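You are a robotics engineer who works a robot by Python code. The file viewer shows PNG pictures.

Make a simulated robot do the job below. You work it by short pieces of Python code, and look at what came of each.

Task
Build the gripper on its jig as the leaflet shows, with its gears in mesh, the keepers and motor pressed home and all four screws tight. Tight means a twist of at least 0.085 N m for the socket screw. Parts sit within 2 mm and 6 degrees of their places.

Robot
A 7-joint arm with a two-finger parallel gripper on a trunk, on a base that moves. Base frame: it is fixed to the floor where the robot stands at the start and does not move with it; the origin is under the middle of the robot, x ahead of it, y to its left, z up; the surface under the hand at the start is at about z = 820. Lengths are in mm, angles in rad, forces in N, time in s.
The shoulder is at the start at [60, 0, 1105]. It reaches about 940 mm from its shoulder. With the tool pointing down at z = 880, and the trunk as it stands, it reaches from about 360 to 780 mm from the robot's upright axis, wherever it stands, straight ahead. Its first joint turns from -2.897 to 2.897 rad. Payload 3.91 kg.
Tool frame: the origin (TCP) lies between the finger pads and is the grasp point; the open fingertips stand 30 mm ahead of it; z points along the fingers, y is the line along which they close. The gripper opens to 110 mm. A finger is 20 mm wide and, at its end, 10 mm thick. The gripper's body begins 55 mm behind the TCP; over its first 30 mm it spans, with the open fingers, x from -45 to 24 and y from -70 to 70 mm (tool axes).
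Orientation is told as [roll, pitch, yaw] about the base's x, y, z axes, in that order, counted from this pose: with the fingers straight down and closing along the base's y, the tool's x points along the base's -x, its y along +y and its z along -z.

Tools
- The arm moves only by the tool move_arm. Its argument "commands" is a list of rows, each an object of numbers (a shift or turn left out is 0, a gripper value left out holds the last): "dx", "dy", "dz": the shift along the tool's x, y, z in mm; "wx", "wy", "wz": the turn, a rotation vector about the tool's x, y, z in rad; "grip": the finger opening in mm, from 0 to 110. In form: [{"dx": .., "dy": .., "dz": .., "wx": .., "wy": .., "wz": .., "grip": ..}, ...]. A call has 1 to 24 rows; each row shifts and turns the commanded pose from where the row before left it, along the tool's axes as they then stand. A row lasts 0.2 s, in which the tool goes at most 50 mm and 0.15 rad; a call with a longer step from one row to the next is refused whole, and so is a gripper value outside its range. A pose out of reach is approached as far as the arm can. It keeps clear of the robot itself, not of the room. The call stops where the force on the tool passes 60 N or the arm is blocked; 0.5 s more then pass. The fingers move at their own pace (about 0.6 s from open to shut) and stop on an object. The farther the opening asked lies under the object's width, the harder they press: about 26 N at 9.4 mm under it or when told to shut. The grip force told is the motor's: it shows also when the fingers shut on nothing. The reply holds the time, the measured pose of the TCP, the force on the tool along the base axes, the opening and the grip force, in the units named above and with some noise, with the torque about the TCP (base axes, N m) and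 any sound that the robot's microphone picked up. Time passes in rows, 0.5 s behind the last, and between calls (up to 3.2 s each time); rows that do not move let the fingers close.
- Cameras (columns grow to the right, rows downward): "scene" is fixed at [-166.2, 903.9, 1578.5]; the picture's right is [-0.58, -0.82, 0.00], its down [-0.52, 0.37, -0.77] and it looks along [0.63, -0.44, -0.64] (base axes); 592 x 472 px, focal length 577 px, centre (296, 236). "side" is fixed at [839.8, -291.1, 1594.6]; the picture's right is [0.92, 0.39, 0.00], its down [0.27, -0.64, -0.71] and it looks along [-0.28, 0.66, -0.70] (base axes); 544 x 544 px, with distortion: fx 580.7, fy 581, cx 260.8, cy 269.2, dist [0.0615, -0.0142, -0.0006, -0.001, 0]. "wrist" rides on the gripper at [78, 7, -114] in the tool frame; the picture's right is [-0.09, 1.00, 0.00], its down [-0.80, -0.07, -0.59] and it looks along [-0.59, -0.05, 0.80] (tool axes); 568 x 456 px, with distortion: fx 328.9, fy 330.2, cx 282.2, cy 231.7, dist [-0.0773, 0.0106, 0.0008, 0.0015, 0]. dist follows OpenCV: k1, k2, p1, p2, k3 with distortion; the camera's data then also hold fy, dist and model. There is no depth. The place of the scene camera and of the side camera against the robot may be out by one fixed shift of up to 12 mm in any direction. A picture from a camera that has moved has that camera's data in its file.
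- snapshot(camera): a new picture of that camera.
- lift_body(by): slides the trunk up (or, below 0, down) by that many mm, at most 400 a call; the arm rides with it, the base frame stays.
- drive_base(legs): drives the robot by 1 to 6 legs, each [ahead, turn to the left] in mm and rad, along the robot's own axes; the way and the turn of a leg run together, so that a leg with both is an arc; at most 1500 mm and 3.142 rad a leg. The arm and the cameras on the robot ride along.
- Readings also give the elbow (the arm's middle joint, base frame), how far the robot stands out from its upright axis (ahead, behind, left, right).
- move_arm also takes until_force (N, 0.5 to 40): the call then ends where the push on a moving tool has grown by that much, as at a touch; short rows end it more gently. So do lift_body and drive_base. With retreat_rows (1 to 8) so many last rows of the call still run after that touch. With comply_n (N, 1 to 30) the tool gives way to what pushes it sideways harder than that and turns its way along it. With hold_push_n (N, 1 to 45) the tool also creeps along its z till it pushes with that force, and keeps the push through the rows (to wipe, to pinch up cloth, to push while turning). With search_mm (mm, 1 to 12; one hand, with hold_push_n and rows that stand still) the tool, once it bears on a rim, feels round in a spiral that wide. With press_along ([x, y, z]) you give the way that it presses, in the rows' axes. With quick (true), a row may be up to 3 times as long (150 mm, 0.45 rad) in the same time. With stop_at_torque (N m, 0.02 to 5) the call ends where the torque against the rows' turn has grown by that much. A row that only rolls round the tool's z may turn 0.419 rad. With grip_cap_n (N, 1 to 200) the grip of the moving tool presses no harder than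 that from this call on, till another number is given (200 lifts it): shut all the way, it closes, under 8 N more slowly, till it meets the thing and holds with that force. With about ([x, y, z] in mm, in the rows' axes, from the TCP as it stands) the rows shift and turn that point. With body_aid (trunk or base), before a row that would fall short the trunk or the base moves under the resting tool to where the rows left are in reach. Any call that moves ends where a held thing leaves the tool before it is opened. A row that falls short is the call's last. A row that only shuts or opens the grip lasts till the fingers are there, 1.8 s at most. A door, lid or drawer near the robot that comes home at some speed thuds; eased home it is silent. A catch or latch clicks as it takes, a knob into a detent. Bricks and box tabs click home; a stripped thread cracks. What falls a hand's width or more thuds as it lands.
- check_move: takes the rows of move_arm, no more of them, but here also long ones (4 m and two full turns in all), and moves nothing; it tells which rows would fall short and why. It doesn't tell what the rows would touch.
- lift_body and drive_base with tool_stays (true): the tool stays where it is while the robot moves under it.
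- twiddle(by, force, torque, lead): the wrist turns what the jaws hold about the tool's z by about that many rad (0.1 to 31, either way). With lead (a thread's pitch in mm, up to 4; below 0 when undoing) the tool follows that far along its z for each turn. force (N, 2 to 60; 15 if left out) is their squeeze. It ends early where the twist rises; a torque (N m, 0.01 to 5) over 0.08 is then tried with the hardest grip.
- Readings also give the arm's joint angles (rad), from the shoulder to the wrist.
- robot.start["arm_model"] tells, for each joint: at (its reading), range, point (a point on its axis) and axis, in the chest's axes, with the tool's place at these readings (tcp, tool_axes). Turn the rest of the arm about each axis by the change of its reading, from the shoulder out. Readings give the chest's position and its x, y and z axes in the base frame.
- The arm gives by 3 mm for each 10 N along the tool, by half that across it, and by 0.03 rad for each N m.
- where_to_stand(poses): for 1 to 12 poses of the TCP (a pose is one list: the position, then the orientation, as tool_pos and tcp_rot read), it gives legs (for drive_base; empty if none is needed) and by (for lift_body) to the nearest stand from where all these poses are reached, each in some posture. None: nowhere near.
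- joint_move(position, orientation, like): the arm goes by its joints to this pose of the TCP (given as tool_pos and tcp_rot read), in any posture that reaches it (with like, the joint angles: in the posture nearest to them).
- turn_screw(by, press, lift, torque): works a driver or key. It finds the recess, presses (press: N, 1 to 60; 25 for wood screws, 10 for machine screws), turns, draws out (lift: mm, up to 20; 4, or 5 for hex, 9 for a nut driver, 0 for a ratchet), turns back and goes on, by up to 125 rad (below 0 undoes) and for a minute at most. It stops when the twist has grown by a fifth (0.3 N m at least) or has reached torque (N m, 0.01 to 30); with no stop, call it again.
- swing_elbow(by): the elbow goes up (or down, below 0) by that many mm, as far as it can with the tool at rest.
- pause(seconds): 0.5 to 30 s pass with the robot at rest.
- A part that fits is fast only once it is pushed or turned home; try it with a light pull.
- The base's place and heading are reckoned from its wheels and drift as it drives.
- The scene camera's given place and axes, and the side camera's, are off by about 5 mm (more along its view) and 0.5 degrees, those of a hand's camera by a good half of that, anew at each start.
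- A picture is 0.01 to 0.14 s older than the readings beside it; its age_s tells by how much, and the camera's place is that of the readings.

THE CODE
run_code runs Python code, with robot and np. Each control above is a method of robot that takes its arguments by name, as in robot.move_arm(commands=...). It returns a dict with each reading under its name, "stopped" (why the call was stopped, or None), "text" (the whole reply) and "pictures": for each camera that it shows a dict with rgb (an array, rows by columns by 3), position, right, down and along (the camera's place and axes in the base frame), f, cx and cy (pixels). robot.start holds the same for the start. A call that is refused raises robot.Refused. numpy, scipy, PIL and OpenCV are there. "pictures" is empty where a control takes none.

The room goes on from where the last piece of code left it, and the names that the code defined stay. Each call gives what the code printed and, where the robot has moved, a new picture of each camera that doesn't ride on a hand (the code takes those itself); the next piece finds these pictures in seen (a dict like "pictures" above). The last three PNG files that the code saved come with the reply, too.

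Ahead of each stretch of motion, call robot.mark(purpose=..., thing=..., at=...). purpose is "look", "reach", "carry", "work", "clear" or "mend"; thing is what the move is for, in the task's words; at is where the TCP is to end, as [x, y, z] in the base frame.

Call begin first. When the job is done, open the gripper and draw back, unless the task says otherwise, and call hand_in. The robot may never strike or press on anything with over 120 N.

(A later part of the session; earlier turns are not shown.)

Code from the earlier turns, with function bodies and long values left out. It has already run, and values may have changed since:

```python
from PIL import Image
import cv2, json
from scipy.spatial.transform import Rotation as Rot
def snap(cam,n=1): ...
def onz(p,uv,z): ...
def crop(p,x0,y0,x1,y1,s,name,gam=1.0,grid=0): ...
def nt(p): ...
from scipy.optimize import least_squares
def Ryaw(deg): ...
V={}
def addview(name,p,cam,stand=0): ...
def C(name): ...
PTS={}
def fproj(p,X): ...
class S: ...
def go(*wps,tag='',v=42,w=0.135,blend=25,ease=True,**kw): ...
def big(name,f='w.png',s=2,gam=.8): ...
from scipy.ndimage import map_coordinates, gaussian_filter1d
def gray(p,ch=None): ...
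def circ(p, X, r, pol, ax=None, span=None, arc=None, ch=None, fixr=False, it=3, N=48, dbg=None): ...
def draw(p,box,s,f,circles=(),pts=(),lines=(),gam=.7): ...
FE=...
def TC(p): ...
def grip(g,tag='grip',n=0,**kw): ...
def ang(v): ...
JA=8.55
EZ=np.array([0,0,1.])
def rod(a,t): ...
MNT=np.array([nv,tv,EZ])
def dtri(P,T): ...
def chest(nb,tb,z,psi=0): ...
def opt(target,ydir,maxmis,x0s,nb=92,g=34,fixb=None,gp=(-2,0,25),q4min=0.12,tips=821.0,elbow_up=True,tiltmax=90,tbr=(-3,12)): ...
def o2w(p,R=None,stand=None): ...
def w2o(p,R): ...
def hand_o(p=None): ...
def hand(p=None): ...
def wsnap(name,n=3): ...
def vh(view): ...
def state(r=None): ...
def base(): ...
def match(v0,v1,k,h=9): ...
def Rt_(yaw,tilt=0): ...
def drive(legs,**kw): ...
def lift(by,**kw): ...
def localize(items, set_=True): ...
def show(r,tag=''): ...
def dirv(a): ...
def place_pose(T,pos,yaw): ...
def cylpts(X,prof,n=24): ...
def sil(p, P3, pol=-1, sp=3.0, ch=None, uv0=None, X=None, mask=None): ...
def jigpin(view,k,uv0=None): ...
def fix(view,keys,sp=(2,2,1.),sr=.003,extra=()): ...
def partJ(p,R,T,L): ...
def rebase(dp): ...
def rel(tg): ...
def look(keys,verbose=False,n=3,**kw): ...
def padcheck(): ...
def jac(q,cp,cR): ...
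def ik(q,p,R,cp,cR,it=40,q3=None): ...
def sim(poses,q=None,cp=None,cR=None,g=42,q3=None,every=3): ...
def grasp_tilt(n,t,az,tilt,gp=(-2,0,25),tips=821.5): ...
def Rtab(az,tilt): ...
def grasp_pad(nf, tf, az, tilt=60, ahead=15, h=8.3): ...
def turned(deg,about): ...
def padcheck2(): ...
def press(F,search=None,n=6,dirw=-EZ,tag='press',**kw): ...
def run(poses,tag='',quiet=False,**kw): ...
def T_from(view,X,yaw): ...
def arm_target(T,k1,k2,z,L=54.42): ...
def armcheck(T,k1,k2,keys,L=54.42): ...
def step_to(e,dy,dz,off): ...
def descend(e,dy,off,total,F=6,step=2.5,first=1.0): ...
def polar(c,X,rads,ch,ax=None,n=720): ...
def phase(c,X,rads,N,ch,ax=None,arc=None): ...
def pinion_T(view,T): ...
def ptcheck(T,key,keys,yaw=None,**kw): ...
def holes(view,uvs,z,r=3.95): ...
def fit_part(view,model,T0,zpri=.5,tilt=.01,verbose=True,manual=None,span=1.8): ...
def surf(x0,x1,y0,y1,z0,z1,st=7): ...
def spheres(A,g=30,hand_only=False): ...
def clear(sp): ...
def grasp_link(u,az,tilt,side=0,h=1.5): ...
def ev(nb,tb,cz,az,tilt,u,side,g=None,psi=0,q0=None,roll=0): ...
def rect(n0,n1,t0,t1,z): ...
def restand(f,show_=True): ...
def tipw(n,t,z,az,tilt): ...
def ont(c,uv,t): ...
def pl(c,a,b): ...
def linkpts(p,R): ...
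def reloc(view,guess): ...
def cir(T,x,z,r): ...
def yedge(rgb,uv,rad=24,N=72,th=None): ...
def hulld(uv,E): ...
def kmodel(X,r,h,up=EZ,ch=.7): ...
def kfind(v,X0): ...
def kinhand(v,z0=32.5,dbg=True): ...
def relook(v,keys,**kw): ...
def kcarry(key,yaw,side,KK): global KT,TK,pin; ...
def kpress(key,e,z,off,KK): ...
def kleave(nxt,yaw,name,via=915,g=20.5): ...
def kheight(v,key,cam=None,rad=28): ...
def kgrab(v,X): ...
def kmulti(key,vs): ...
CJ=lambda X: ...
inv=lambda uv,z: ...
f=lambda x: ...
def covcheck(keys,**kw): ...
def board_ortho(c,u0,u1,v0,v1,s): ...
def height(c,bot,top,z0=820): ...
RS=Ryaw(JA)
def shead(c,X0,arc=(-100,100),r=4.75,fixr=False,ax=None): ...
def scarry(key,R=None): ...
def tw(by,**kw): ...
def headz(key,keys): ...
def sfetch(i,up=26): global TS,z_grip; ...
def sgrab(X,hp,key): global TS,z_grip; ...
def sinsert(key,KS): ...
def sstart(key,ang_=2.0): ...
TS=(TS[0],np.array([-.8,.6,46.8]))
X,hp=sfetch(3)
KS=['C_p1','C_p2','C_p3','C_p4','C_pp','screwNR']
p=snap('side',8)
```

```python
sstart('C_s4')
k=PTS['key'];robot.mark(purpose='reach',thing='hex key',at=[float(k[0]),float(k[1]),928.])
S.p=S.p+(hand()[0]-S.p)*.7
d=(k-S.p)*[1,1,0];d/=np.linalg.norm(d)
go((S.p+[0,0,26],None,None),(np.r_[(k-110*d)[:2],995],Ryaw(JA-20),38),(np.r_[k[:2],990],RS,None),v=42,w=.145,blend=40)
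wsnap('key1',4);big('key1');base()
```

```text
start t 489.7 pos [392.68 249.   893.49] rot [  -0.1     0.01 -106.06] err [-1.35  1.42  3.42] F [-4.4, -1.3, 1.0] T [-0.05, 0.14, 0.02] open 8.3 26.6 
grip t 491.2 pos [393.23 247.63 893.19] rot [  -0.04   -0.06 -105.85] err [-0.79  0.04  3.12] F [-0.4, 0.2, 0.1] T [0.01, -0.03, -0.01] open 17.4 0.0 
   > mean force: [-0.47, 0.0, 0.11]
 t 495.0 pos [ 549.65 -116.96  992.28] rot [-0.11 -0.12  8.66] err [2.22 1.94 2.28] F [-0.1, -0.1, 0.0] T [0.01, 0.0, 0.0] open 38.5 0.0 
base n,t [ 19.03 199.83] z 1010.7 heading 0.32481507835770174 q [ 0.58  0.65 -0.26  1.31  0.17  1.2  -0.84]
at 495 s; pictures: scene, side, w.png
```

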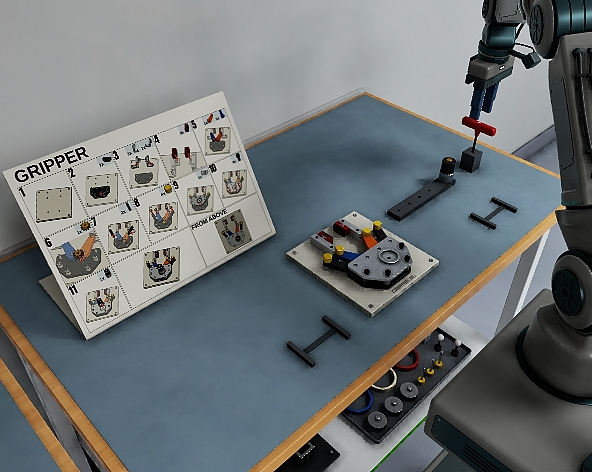

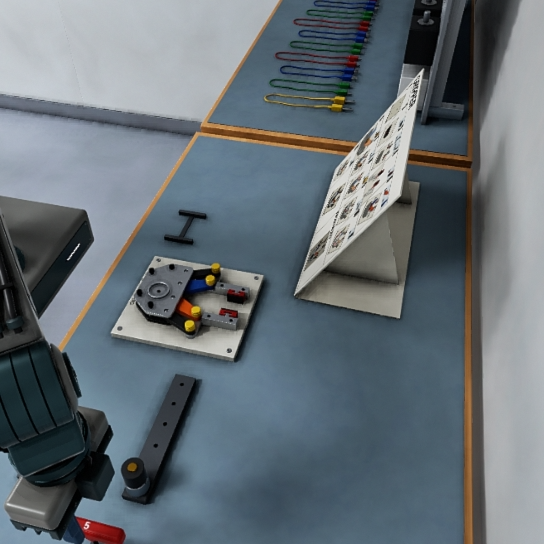

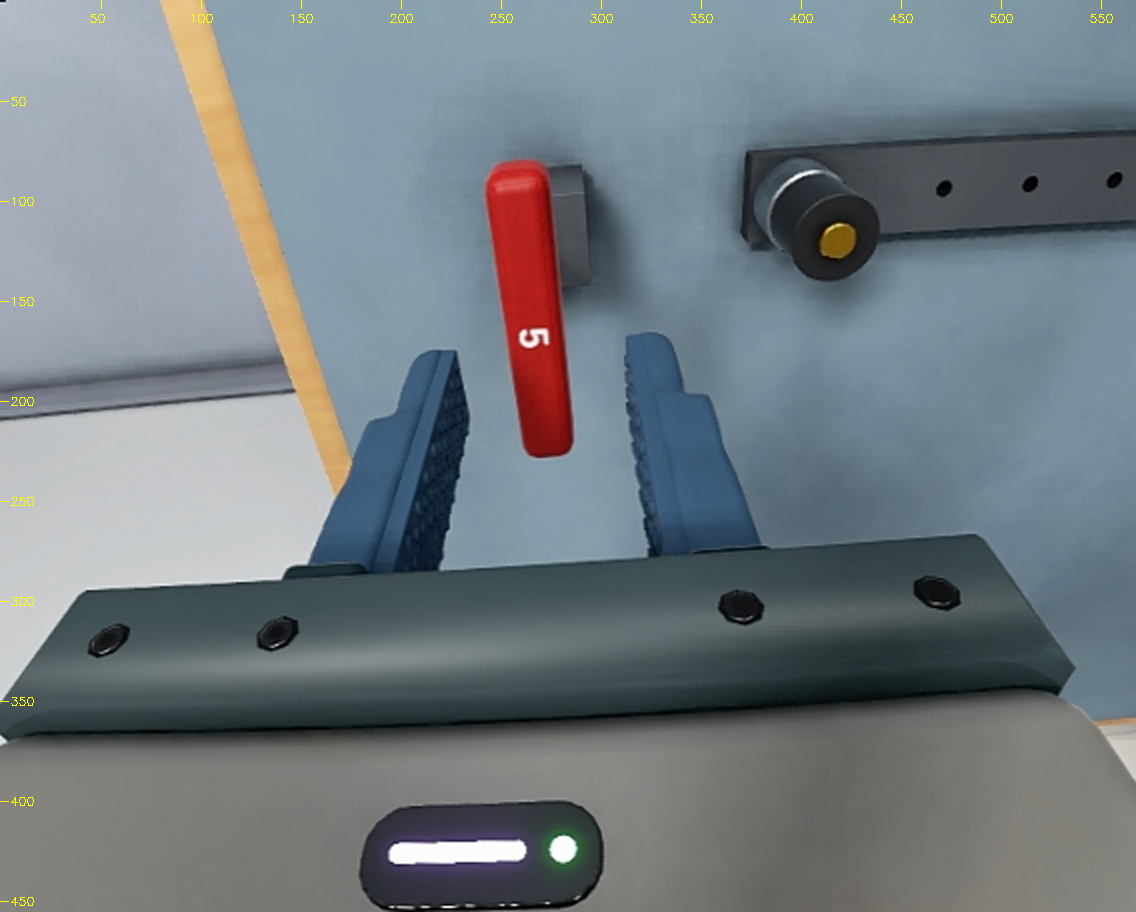

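```python
def rededge(rgb,uv):
    im=rgb.astype(float);y=im[...,0]-im[...,1];m=((y/(im.sum(2)+30)>.17)&(im[...,0]>1.8*im[...,1])).astype(np.uint8)
    n,l,st,ce=cv2.connectedComponentsWithStats(m);i=1+np.argmin([np.linalg.norm(ce[j]-uv) if st[j,4]>100 else 1e9 for j in range(1,n)])
    cs_,_=cv2.findContours((l==i).astype(np.uint8),cv2.RETR_EXTERNAL,cv2.CHAIN_APPROX_NONE);P=cs_[0][:,0].astype(float)
    Ps=gaussian_filter1d(P,2,axis=0,mode='wrap');T=np.roll(Ps,-1,0)-np.roll(Ps,1,0);N=np.c_[T[:,1],-T[:,0]];N/=np.linalg.norm(N,axis=1,keepdims=True)
    if((Ps-Ps.mean(0))*N).sum()<0:N=-N
    rs=np.linspace(-3,3,61);out=[]
    for p_,n_ in zip(Ps,N):
        U=p_+rs[:,None]*n_;s=map_coordinates(y,[U[:,1],U[:,0]],order=1,mode='nearest');t=(s[8]+s[-1])/2;j=np.nonzero(s[8:]<t)[0]
        if len(j) and 2<p_[1]<rgb.shape[0]-3:out.append(U[8+j[0]])
    return np.array(out)
SPH=np.array([[np.cos(a)*np.cos(b),np.sin(a)*np.cos(b),np.sin(b)] for a in np.linspace(0,2*np.pi,20,endpoint=False) for b in np.linspace(-1.5,1.5,11)])
def rbox(top,yaw,L,W,H,r,R=None):
    P=SPH*r+np.sign(SPH+1e-9)*(np.array([L,W,H])/2-r)-[0,0,H/2];return top+P@(rod(EZ,yaw) if R is None else R).T
for i in range(4):PTS['sh%d'%i]=np.r_[PTS['sc%d'%i][:2],830.5];FE['sh%d'%i]=(3.2,-1)
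relook('key1',['sh1','sh2','sh3'],sp=(2,2,1),sr=.001)
E1=rededge(V['key1']['rgb'],(265,150));ES=rededge(V['sideK']['rgb'],(88,528));ES=ES[(ES[:,0]<82)|(ES[:,1]<536)]
def kf(D,x0,pri=1.):
    f=lambda x:np.r_[np.concatenate([hulld(fproj(c,rbox(x[:3],*x[3:8])),E)/s_ for c,E,s_ in D]),(x[7]-4)/.5,(x[6]-18)/1,(x[2]-942)/pri]
    s=least_squares(f,x0,loss='soft_l1',x_scale=[1,1,1,.02,1,1,1,1]);print(nt(s.x[:3]),s.x[2],np.degrees(s.x[3])-JA,s.x[4:],np.median(abs(s.fun))*.3);return s.x
KX=kf([(V['key1']['fix'],E1,.3),(C('sideK'),ES,.6)],np.r_[PTS['key'],np.radians(JA),80,17,18,4],.3)
hp,hR=V['key1']['fixhand'];print(hR.T@(KX[:3]-hp),ang(-hR[:,0])-JA)
c=V['key1']['fix'];print('5',nt(onz(c,(266.8,168.8),KX[2])))
B=onz(c,(290,82.5),820);print('block corner',nt(B),height(c,(290,82.5),(292,97)),nt(onz(c,(295,142),865)))
```

```text
sh1 [ 0.82 -1.17] r 3.23 res 0.05 True
   sh2 [ 1.06 -1.28] r 3.20 res 0.05 True
   sh3 [ 1.27 -1.39] r 3.23 res 0.05 True
fix [-1.01  1.58 -0.42] [-0.    0.   -0.01] res [-0.2  0.2  0.  -0.   0.2 -0.3]
[ 524.2  -199.07] 941.7303025269865 0.20169262821135092 [82.99 15.74 18.99  5.3 ] 0.12604866261625602
[ 1.3  -3.31 50.13] 0.10028439613810392
5 [ 524.41 -198.7 ]
block corner [ 508.62 -182.73] (array([ 530.13, -105.08,  820.  ]), np.float64(864.8772271694432), array([-0.61,  0.06])) [ 541.31 -182.2 ]
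at 495 s; pictures: none, as the robot has not moved
```

```python
KEY=KX[:3].copy()
tg=S.p+(KEY-[0,0,10.5]-hp);Rn=rod(EZ,np.radians(.1))@S.R
go((np.r_[tg[:2],S.p[2]-22],Rn,None),(tg,None,None),v=22,blend=10,tag='dn')
def keyfit(v,x0,zp=.7,pitch=False):
    tc=TC(V[v]);E=rededge(V[v]['rgb'],(268,215));E=E[(E[:,1]<275)]
    if S.last['opening']<22:E=E[(E[:,1]<165)|(E[:,1]>400)] if False else E[(E[:,1]<166)]
    R0=np.diag([-1.,1,-1])
    f=lambda x:np.r_[hulld(fproj(tc,rbox(x[:3],0,*KX[4:8],R=R0@rod(EZ,x[3]))),E)/.3,(x[2]-x0[2])/zp]
    s=least_squares(f,np.r_[x0,0],loss='soft_l1',x_scale=[1,1,1,.02]);print('handle top in tool',s.x[:3],np.degrees(s.x[3]),len(E),np.median(abs(s.fun))*.3);return s.x[:3]
wsnap('key2',4);big('key2');KH=keyfit('key2',np.array([0,0,-10.5]),3)
relook('key2',['sh2','sh3'],sp=(2,2,1),sr=.001);hp,hR=V['key2']['fixhand'];print(hR.T@(KEY-hp));print('5',onz(TC(V['key2']),(268,262),KH[2]))
```

```text
dn t 496.2 pos [ 547.72 -120.37  930.89] rot [-0.08  0.01  8.66] err [0.96 2.08 1.52] F [-0.8, 0.5, -0.4] T [0.0, 0.02, -0.04] open 38.5 0.0 
handle top in tool [  0.68  -0.12 -11.44] 0.1658660002108665 337 0.1978097401575809
   sh2 [ 0.13 -0.51] r 1.59 res 0.20 False
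   sh3 [-0.89 -1.59] r 3.20 res 0.04 True
fix [0.8  1.33 0.29] [ 0. -0. -0.] res [0. 0.]
[  0.52   0.18 -10.54]
5 [ -9.32  -1.52 -11.44]
at 496 s; pictures: scene, side, w.png
```

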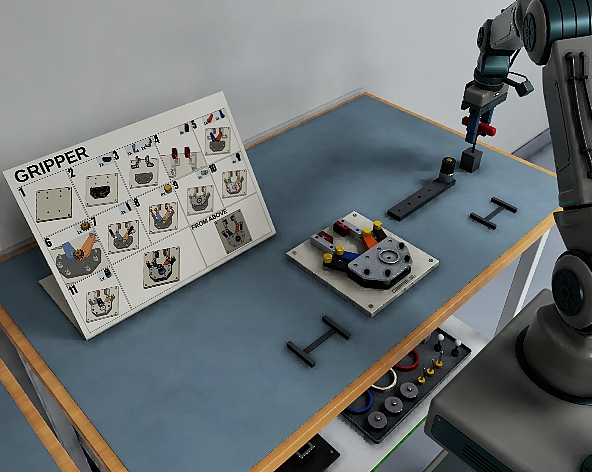

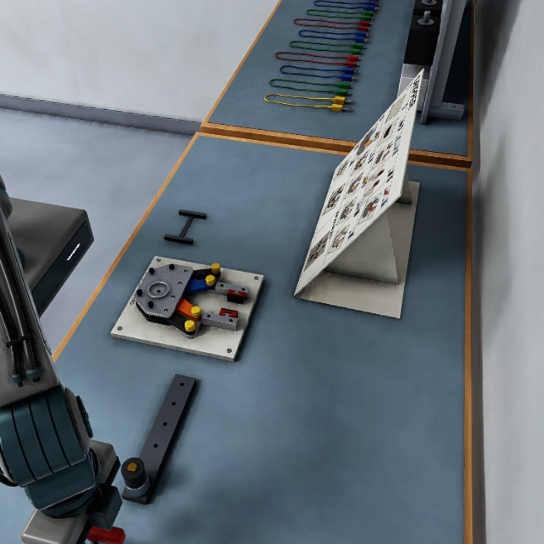

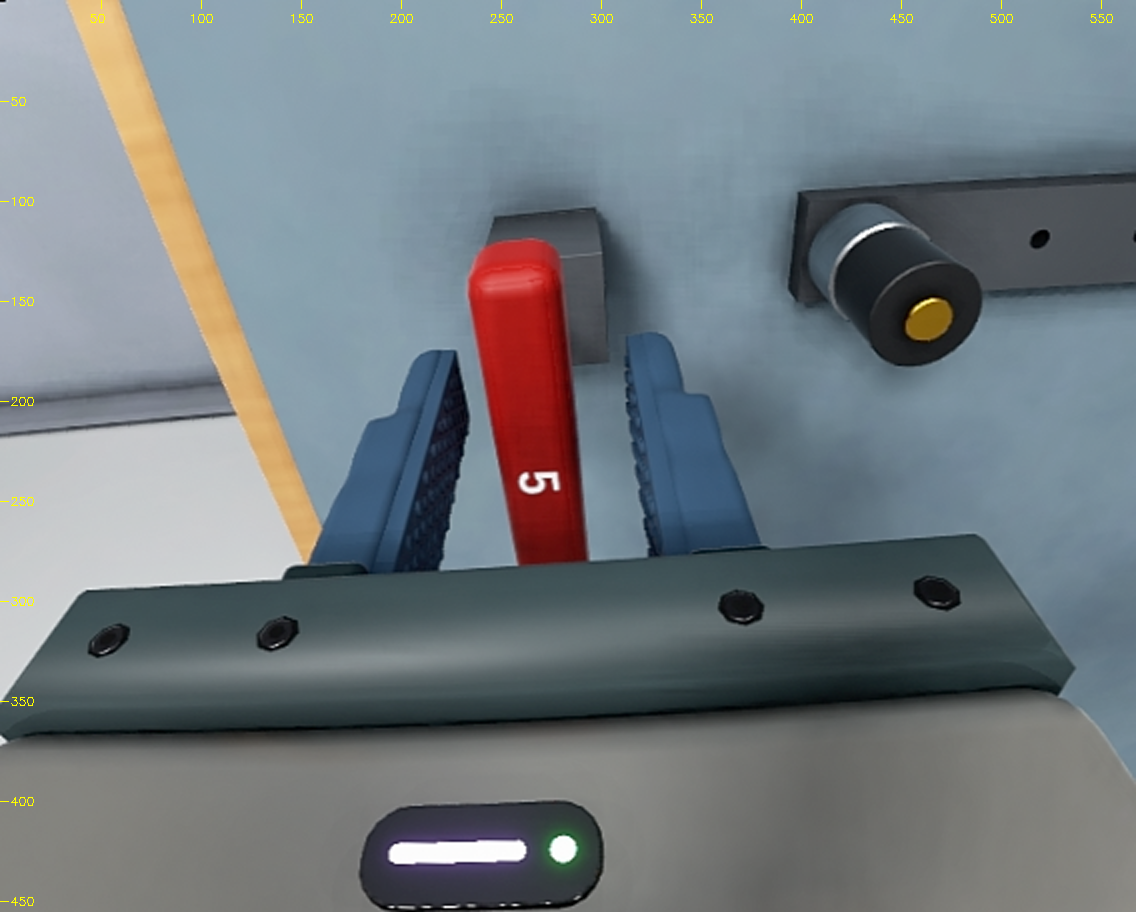

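```python
run([(S.p+S.R@[.5,0,0],S.R,None)],'shift')
grip(0)
wsnap('key3',4);KEYP,KEYR=S.p.copy(),S.R.copy();KEYH=hand()
robot.mark(purpose='carry',thing='hex key',at=[float(x) for x in PTS['C_s4']+[0,0,125]])
go((S.p+[0,0,75],None,None),v=22,tag='lift')
wsnap('key4',4);big('key4')
p=snap('scene',8);addview('sceneK2',p,'scene');crop(p,445,70,515,180,8,'a.png',.7,10)
for v in('key3','key4'):
    im=V[v]['rgb'].astype(float)[225:258,252:286];w=np.clip(im[...,1]-90,0,None);yy,xx=np.mgrid[225:258,252:286];uv=((w*xx).sum()/w.sum(),(w*yy).sum()/w.sum());print(uv,onz(TC(V[v]),uv,-11))
```

```text
shift t 496.7 pos [ 547.29 -122.48  930.56] rot [-0.1  -0.11  8.6 ] err [1.03 0.04 1.19] F [-0.6, -0.4, 0.7] T [-0.02, -0.02, 0.01] open 38.5 0.1 
grip t 497.3 pos [ 547.42 -122.6   930.88] rot [-0.12 -0.12  8.6 ] err [ 1.16 -0.08  1.51] F [-0.4, 1.4, 0.7] T [-0.05, 0.03, 0.01] open 15.3 25.8 
   > mean force: [-0.02, -0.05, 0.32]
lift t 498.8 pos [ 545.97 -120.71 1007.06] rot [-0.05 -0.11  8.51] err [-0.29  1.81  2.69] F [0.7, -0.2, -0.1] T [0.02, 0.04, 0.0] open 15.3 25.8 
(np.float64(270.5310109572049), np.float64(241.3209634070705)) [  0.55   0.52 -11.  ]
(np.float64(270.6485416666667), np.float64(241.20114583333333)) [  0.6    0.57 -11.  ]
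at 499 s; pictures: scene, side, w.png, a.png
```

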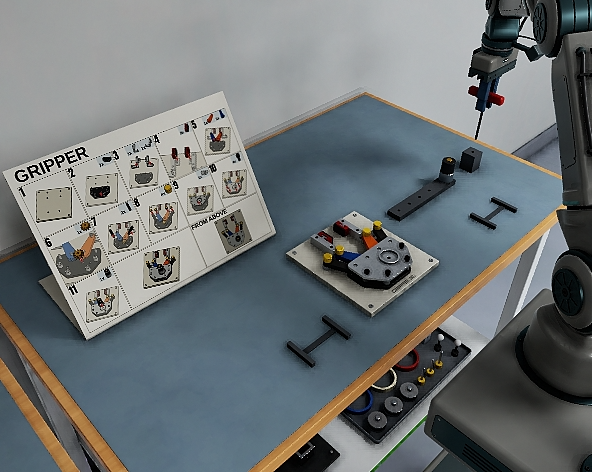

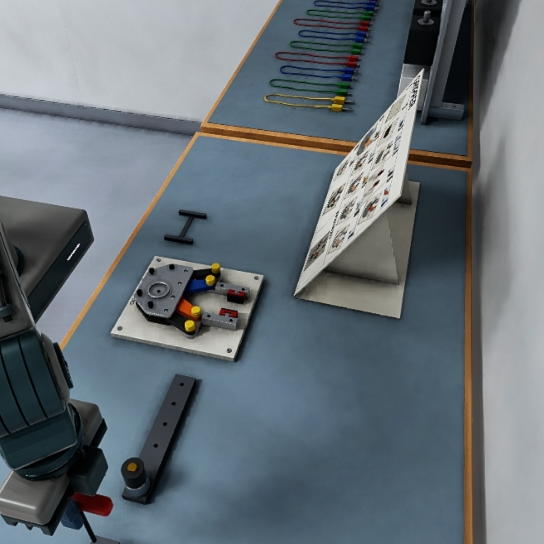

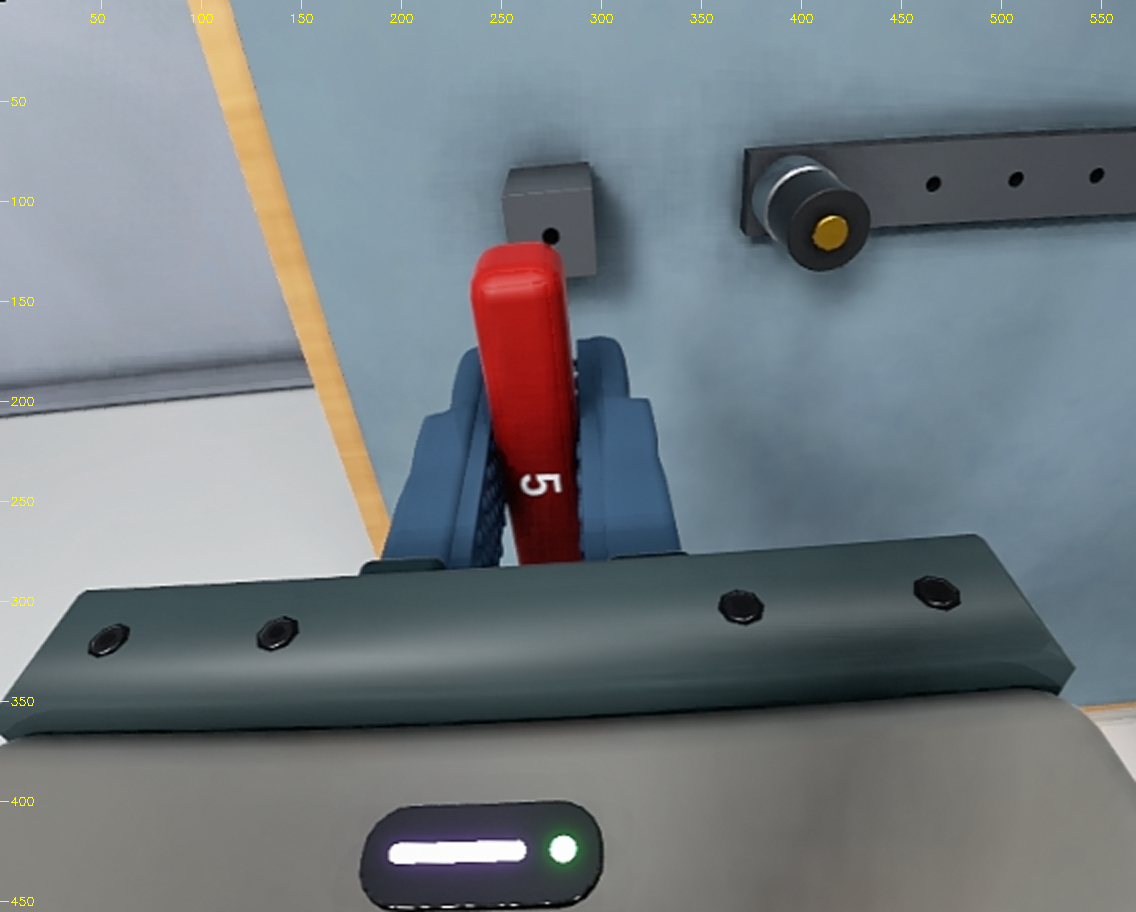

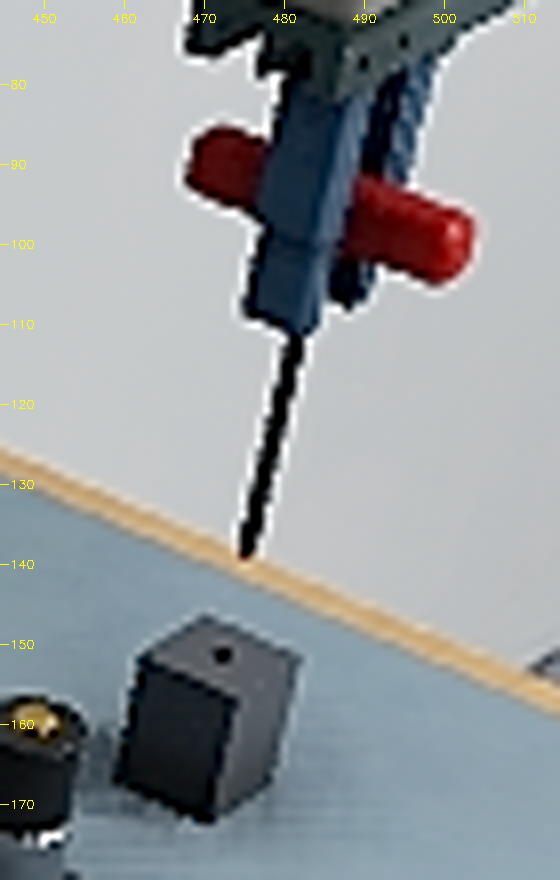

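```python
c=C('sceneK2');relook('key4',['sh1','sh2','sh3'],sp=(2,2,1),sr=.001);cf=V['key4']['fix'];hp,hR=V['key4']['fixhand']
BH,r_,res=circ(cf,onz(cf,(275,118),865),3.2,-1);print('block hole',nt(BH),r_,'scene px',fproj(c,BH[None]))
o=np.array([472.3,151.3])-fproj(c,BH[None])[0]
s=least_squares(lambda L:fproj(c,(hp+hR@[.4,0,L[0]])[None])[0]+o-[475.2,138.6],[100.]);print(s.x,s.fun);KL_=s.x[0]
TKEY=(np.diag([-1.,1,-1]),np.array([.4,0.,KL_]))
tg=PTS['C_s4']+[0,0,11.3+12]-RS@TKEY[1];print(tg)
d=(tg-S.p)*[1,1,0];d/=np.linalg.norm(d)
go((np.r_[(tg-60*d)[:2],S.p[2]],None,None),(tg,RS,None),v=42,blend=30)
wsnap('key5',3);big('key5');base()
```

```text
sh1 [-0.79 -1.17] r 3.18 res 0.06 True
   sh2 [-0.64 -1.39] r 3.21 res 0.06 True
   sh3 [-0.41 -1.59] r 3.20 res 0.05 True
fix [ 0.64  1.71 -0.45] [-0.01 -0.   -0.02] res [-0.2  0.2 -0.   0.   0.3 -0.2]
block hole [ 524.1 -199.2] 3.3219452124280404 scene px [[471.68 151.31]]
[107.41] [0.58 0.14]
[393.43 250.63 986.71]
 t 501.3 pos [389.86 250.71 987.29] rot [-0.26 -0.12  8.58] err [-3.57  0.08  0.57] F [-0.3, -0.2, -0.5] T [0.02, 0.01, 0.02] open 15.3 25.5 
base n,t [ 19.05 199.93] z 1010.7 heading 0.330486976257216 q [-0.    0.04 -0.04  2.23 -0.    0.87 -0.03]
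at 501 s; pictures: scene, side, w.png
```

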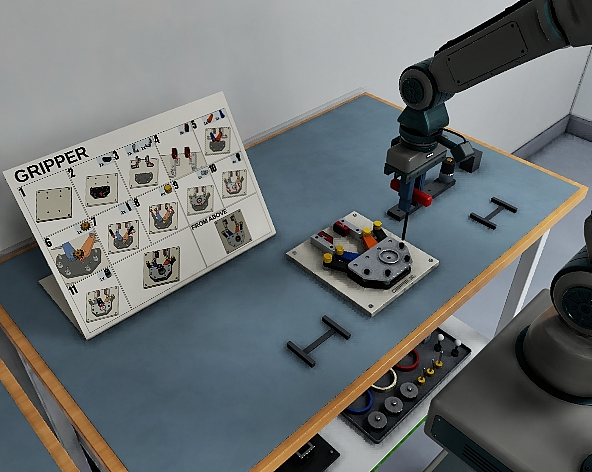

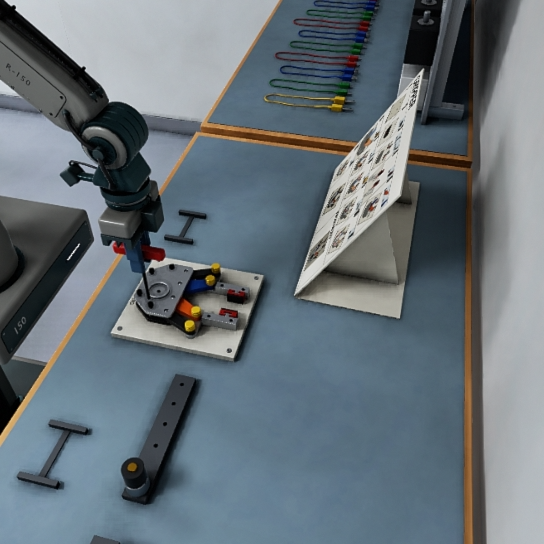

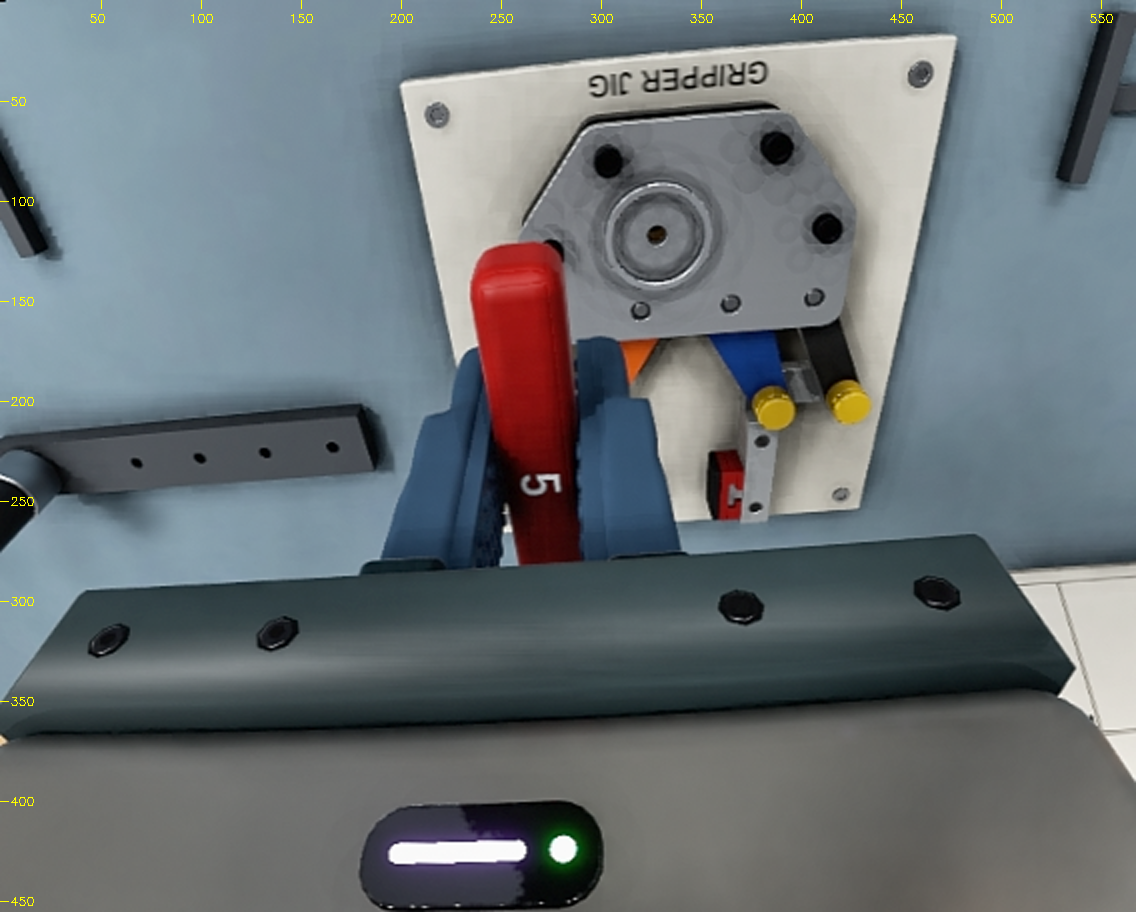

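```python
KK=['C_p1','C_p2','C_p3','C_pp','screwNL','screwNR','L_h1','L_h2']
e,dy,z,off=ptcheck(TKEY,'C_s4',KK);hp,hR=V[S.v]['fixhand'];print('lean',np.degrees(hR[:2,2]))
def tipview(key,zhead,tag='t'):
    hp,hR=V[S.v]['fixhand'];tip=hp+hR@TKEY[1];ims=[]
    for cam in('scene','side'):
        p=snap(cam,8);addview(tag+cam,p,cam);c=C(tag+cam);uv=fproj(c,tip[None])[0];x0,y0=int(uv[0])-22,int(uv[1])-36
        ims.append(draw(c,(x0,y0,x0+44,y0+60),12,None,circles=[(np.r_[PTS[key][:2],zhead],4.8)],pts=[tip,tip-60*hR[:,2],tip-30*hR[:,2],PTS['C_pp']],gam=.6))
    Image.fromarray(np.hstack(ims)).save('a.png')
tipview('C_s4',867.2)
```

```text
fix [ 1.7  -0.13 -0.02] [ 0.2   0.22 -0.16] res [-0.3  0.1 -0.3  0.1 -0.1 -0.  -0.1 -0.3  0.9  0.3 -0.1  0.1  0.1 -0.4  0.2 -0.1]
part [  3.92 -49.93 879.86] e [ 1.98 -0.17] dyaw 0.00
lean [-0.06 -0.04]
at 501 s; pictures: a.png
```

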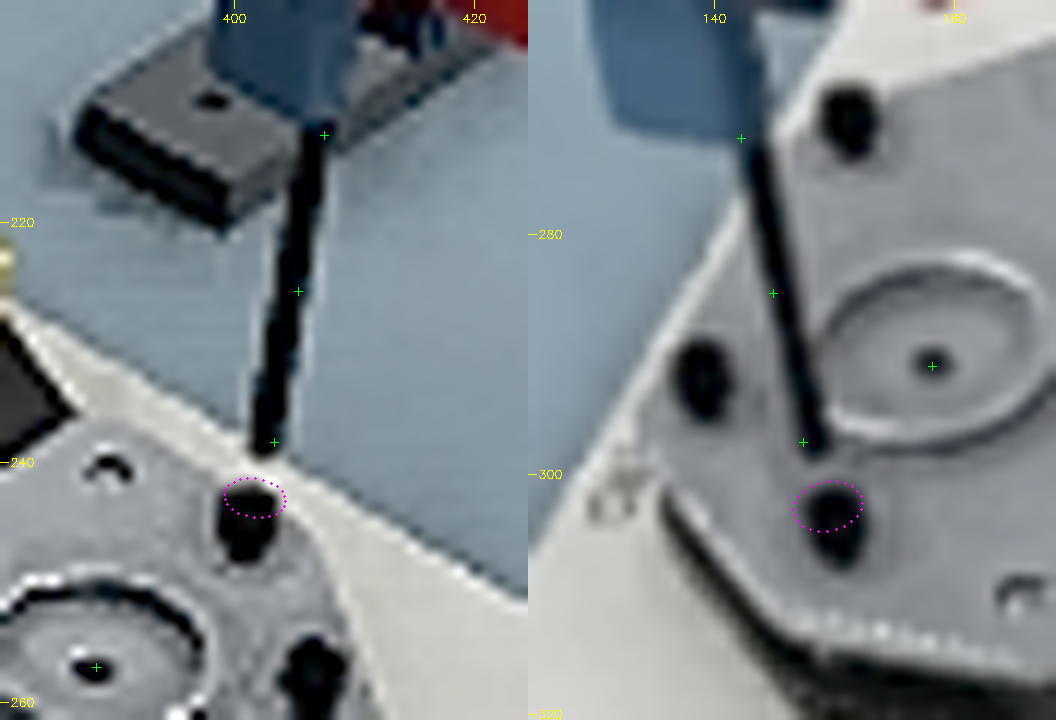

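```python
TKEY=(TKEY[0],np.array([-.4,0,107.6]))
def ts(by,torque=.15,**kw):
    e0=hand()[0]-S.p;t0=S.last['t'];r=robot.turn_screw(by=by,press=10,lift=5,torque=torque,**kw);S.last=r;S.p,S.R=hand();print('dt %.1f'%(r['t']-t0),'stopped:',r['stopped'])
    print('\n'.join(l for l in r['text'].split('\n') if not l.startswith(('chest','stands','trunk','robot x'))));return r
run([(*step_to(e-[.8,0],0,z-872.3,off),None)],'align')
e,dy,z,off=ptcheck(TKEY,'C_s4',KK)
robot.mark(purpose='work',thing='socket screw',at=[float(x) for x in PTS['C_s4']+[0,0,110]])
if np.linalg.norm(e)<1.6:r=ts(45)
```

```text
align t 501.9 pos [392.19 249.96 978.38] rot [-0.15 -0.04  8.67] err [-2.43 -0.67 -0.78] F [-0.1, 0.9, -1.6] T [-0.02, -0.01, -0.01] open 15.3 26.3 
   screwNL [ 0.17 -0.08  0.  ] r 5.29 res 0.27 DROPPED
fix [0.98 1.51 0.97] [ 0.1   0.07 -0.17] res [-0.2  0.4 -0.2  0.3  0.1  0.   0.1 -0.1 -0.1 -0.4  0.2 -0.2  0.2 -0.1]
part [  6.54 -49.3  871.75] e [-0.64 -0.8 ] dyaw 0.00
dt 62.6 stopped: the bit has found no recess
t: 564.5
tool_pos: [413.4, 258.2, 976.2]
tcp_rot: [-0.012, 0.014, 0.151]
ft_force: [1.0, 0.7, 0.3]
mean force: [-0.11, -0.11, 2.36]
ft_torque: [0.0, 0.0, 0.03]
opening: 15.3
grasp_force: 26.4
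joint angles: [-0.021, 0.07, -0.037, 2.232, -0.012, 0.852, -0.016]
elbow: [132.8, 226.7, 1387.9]
turned: 0.0
stopped: the bit has found no recess
at 565 s; pictures: scene, side
```

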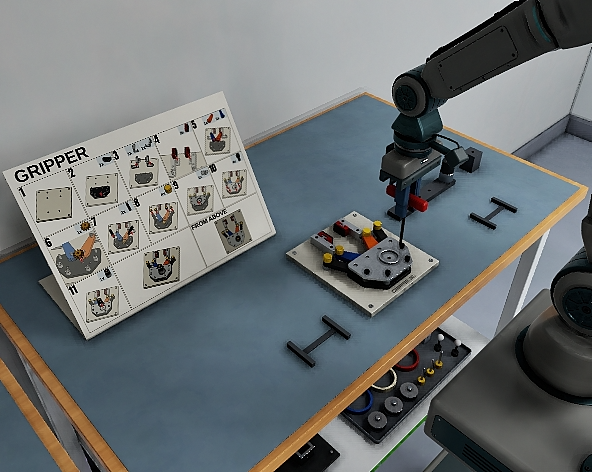

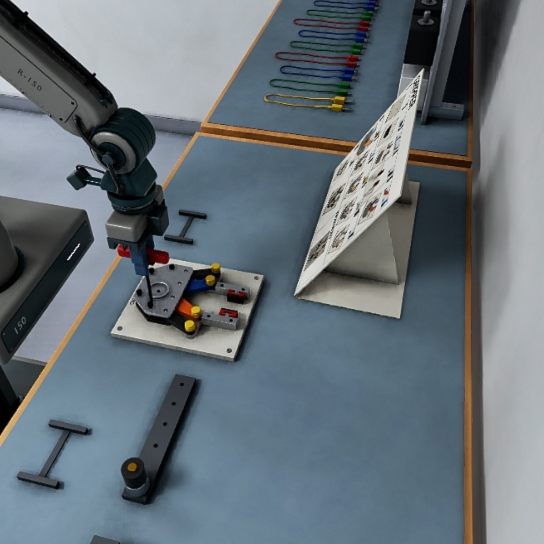

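```python
e,dy,z,off=ptcheck(TKEY,'C_s4',KK);hp,hR=V[S.v]['fixhand'];print('lean',np.degrees(hR[:2,2]))
tipview('C_s4',866.8)
def five(v):
    im=V[v]['rgb'].astype(float)[222:262,252:286];w=np.clip(im[...,1]-90,0,None)*(im[...,0]>=im[...,2]-5);yy,xx=np.mgrid[222:262,252:286];uv=((w*xx).sum()/w.sum(),(w*yy).sum()/w.sum())
    g=V[v]['rgb'].astype(float);y=(g[...,0]-g[...,1])[105:140,256:262].mean(1);print('5 at',np.round(uv,2),'near end',105+np.interp(.5*y[-8:].mean(),np.maximum.accumulate(y),np.arange(35)))
five('key4');five(S.v);big(S.v)
```

```text
fix [ 0.85 -0.02  0.44] [ 0.09  0.38 -0.21] res [-0.2 -0.2 -0.1 -0.1  0.1  0.1 -0.3  0.2  0.6  0.4 -0.1 -0.1 -0.  -0.4  0.1 -0.1]
part [  6.17 -45.18 869.  ] e [-0.27 -4.92] dyaw 0.00
lean [-1.12 -0.63]
5 at [270.83 241.05] near end 121.2280172413793
5 at [269.09 243.76] near end 121.38442460317461
at 565 s; pictures: a.png, w.png
```

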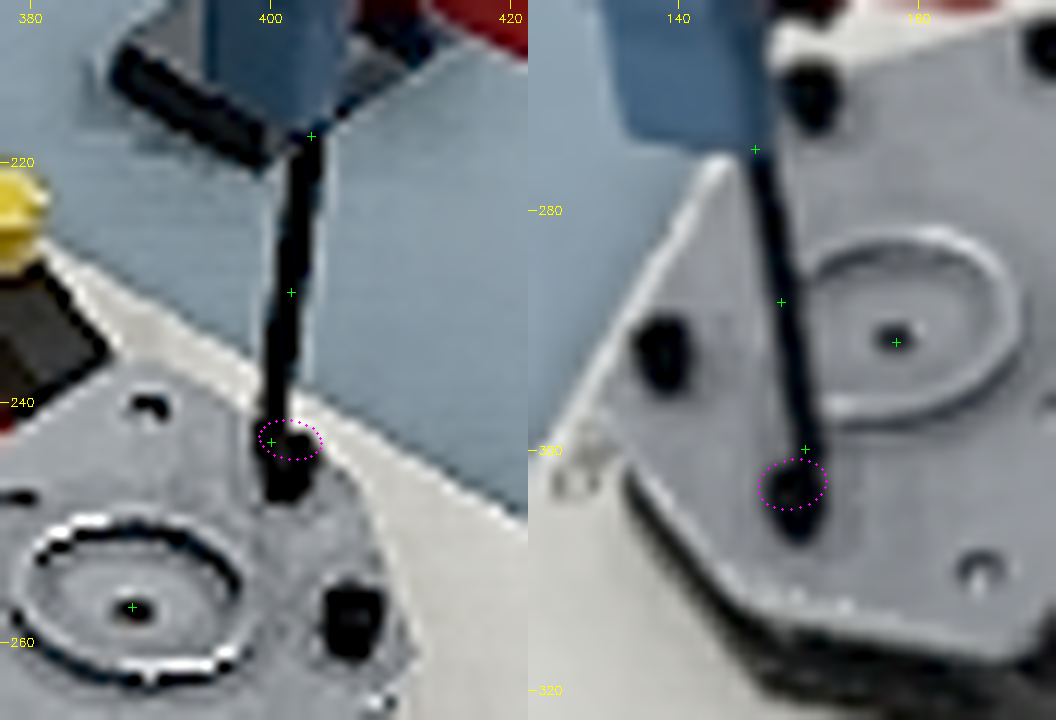

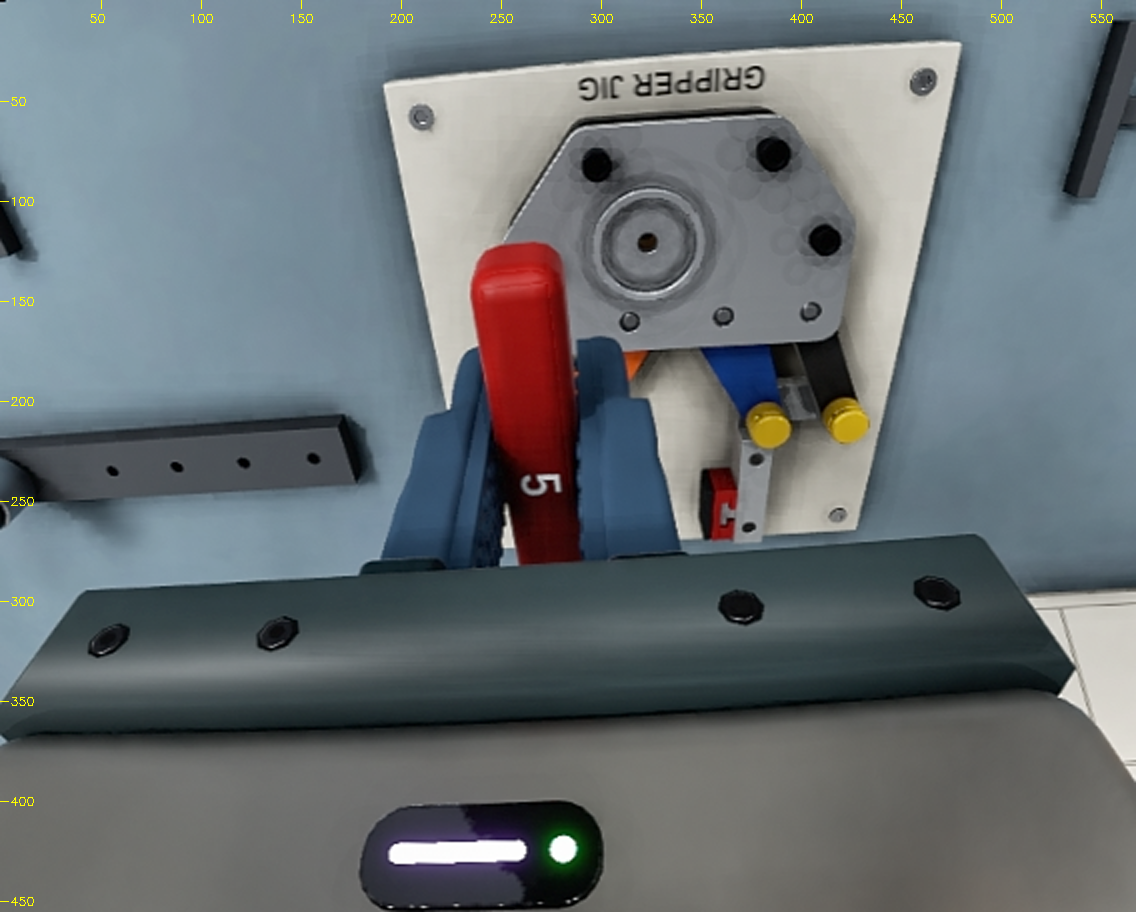

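```python
robot.mark(purpose='mend',thing='socket screw',at=[float(x) for x in PTS['C_s4']+[0,0,121]])
TKEY=(TKEY[0],np.array([-.8,0,109.3]))
def keyto(key,ztip,yaw=None,gain=1.,rows=2,up=0):
    # command so that the key stands upright with its tip at the given height over the screw (from the last hand fix)
    hp,hR=V[S.v]['fixhand'];y=ang(-hR[:,0]) if yaw is None else yaw;Rt=Ryaw(y);pt=np.r_[PTS[key][:2],ztip]-Rt@TKEY[1]
    dR=Rot.from_matrix(Rt@hR.T).as_rotvec();dp=pt-hp;dp[:2]*=gain;p0,R0=S.p.copy(),S.R.copy()
    ps=([(p0+[0,0,up],R0,None)] if up else [])+[(p0+dp*[s,s,0]+[0,0,up+(dp[2]-up)*s],Rot.from_rotvec(dR*s).as_matrix()@R0,None) for s in np.linspace(0,1,rows+1)[1:]]
    return run(ps,'align')
def shaftline(key,zhead,tag='t',n=8):
    hp,hR=V[S.v]['fixhand'];tip=hp+hR@TKEY[1];out=[]
    for cam in('scene','side'):
        p=snap(cam,n);addview(tag+cam,p,cam);c=C(tag+cam);g=gray(c);d=(tip-c['position'])*[1,1,0];d/=np.linalg.norm(d);nn=np.array([-d[1],d[0],0]);nn*=np.sign(nn[0])
        def mid(P,w):
            s=np.linspace(-w,w,81);uv=fproj(c,P+s[:,None]*nn);I=map_coordinates(g,[uv[:,1],uv[:,0]],order=3);dI=gaussian_filter1d(I,2,order=1);return (s[:40][dI[:40].argmin()]+s[41:][dI[41:].argmax()])/2
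        sh=np.array([mid(tip-k*hR[:,2],6.5) for k in np.arange(4,60,2.)]);hd=[mid(np.r_[PTS[key][:2],zhead-k],8) for k in(2,3,4,5)];pp=mid(PTS['C_pp'],7)
        print(cam,'normal',MNT@nn,'shaft %.2f (sd %.2f)'%(np.median(sh),np.std(sh)),'head',np.round(hd,2),'pp %.2f'%pp)
keyto('C_s4',870,up=2.5)
e,dy,z,off=ptcheck(TKEY,'C_s4',KK);print('lean',np.degrees(V[S.v]['fixhand'][1][:2,2]));shaftline('C_s4',867);tipview('C_s4',867)
```

```text
align t 565.5 pos [390.46 249.45 978.73] rot [-0.22 -0.3   9.39] err [-0.94 -1.01 -0.13] F [0.1, 0.5, -0.9] T [0.03, 0.01, 0.0] open 15.3 26.1 
fix [ 2.33  1.37 -0.52] [ 0.01  0.42 -0.13] res [-0.3 -0.3 -0.1  0.1  0.2  0.3 -0.2  0.2  0.4  0.4 -0.2 -0.2  0.  -0.4  0.1 -0.2]
part [  6.27 -50.08 868.91] e [-0.37 -0.02] dyaw 0.00
lean [-0.1  -0.16]
scene normal [0.84 0.54 0.  ] shaft 0.00 (sd 0.37) head [-0.4 -0.4 -0.3  0.2] pp -0.26
side normal [0.86 0.51 0.  ] shaft 0.16 (sd 0.19) head [ 0.   0.  -0.2 -0.2] pp -0.18
at 566 s; pictures: scene, side, a.png
```

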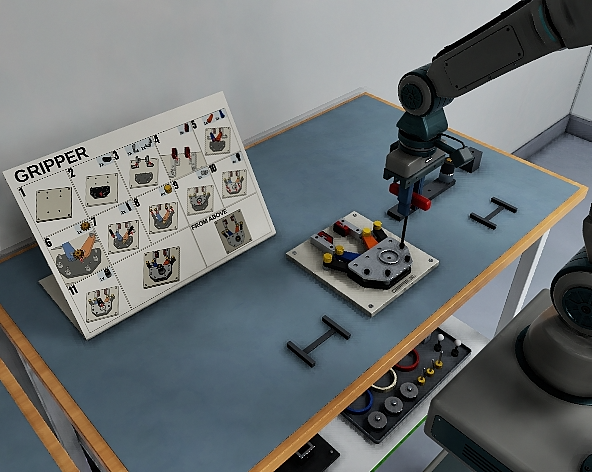

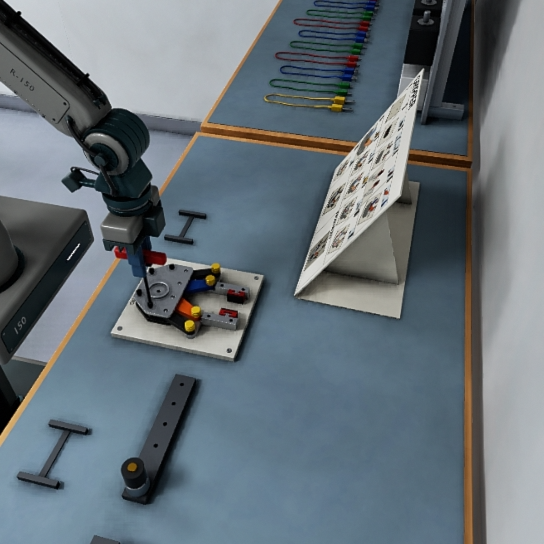

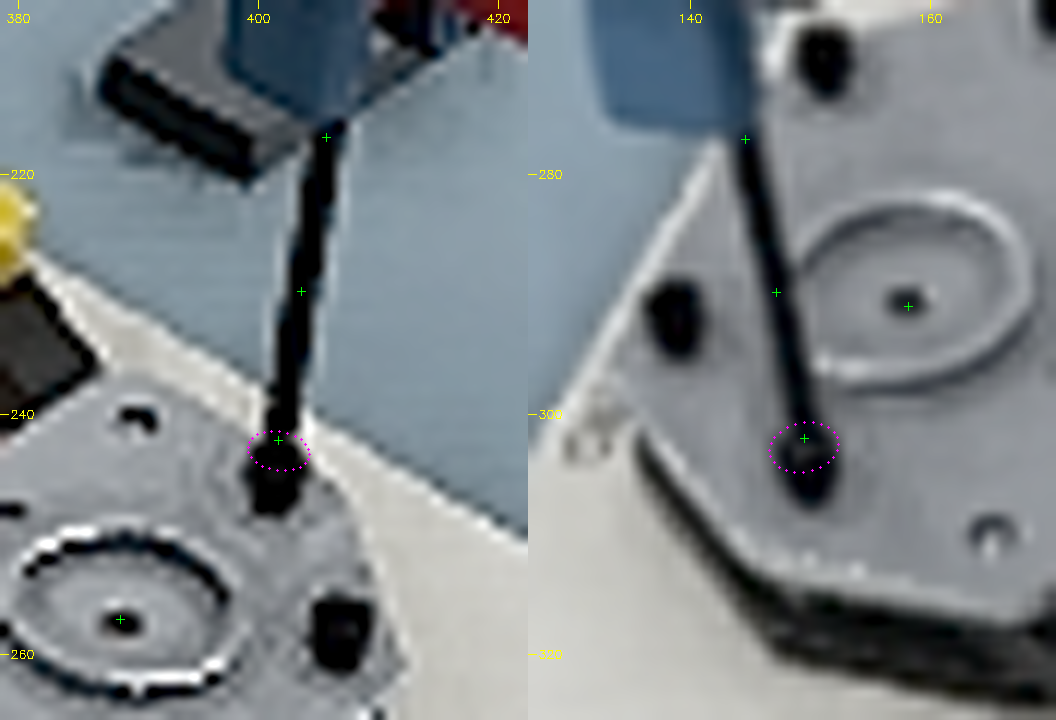

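```python
TKEY=(TKEY[0],np.array([-1.1,0,109.3]));AB=[float(x) for x in TKEY[1]]
def roll(tot,n,F=None,lead_rows=0,dz=0,**kw):
    rows=[dict(dx=0.)]*lead_rows+[dict(wz=tot/n,**({'dz':dz/n} if dz else {}))]*n
    if F:kw['hold_push_n']=F
    e0=hand()[0]-S.p;r=robot.move_arm(commands=rows,about=AB,**kw);S.last=r;c=S.p+S.R@TKEY[1];S.R=S.R@rod(EZ,tot);S.p=c-S.R@TKEY[1]+dz*S.R[:,2]
    if F or r['stopped']:S.p,S.R=hand();S.p=S.p-e0
    show(r,'roll');return r
r=descend(np.array([-.65,0]),0,off,z-863,F=3,first=0,step=1.2)
e,dy,z,off=ptcheck(TKEY,'C_s4',KK)
```

```text
down t 567.1 pos [390.3  249.65 972.71] rot [-0.12 -0.44  9.36] err [-0.45 -0.72 -0.24] F [0.9, 1.4, 0.4] T [0.14, -0.09, 0.03] open 15.3 26.0 
fix [1.11 0.85 0.97] [ 0.13  0.37 -0.15] res [-0.2 -0.  -0.2  0.1  0.2  0.1 -0.3  0.1  0.5  0.3 -0.2 -0.2  0.  -0.3  0.2 -0.1]
part [  5.56 -49.77 864.38] e [ 0.34 -0.33] dyaw 0.00
at 567 s; pictures: scene, side
```

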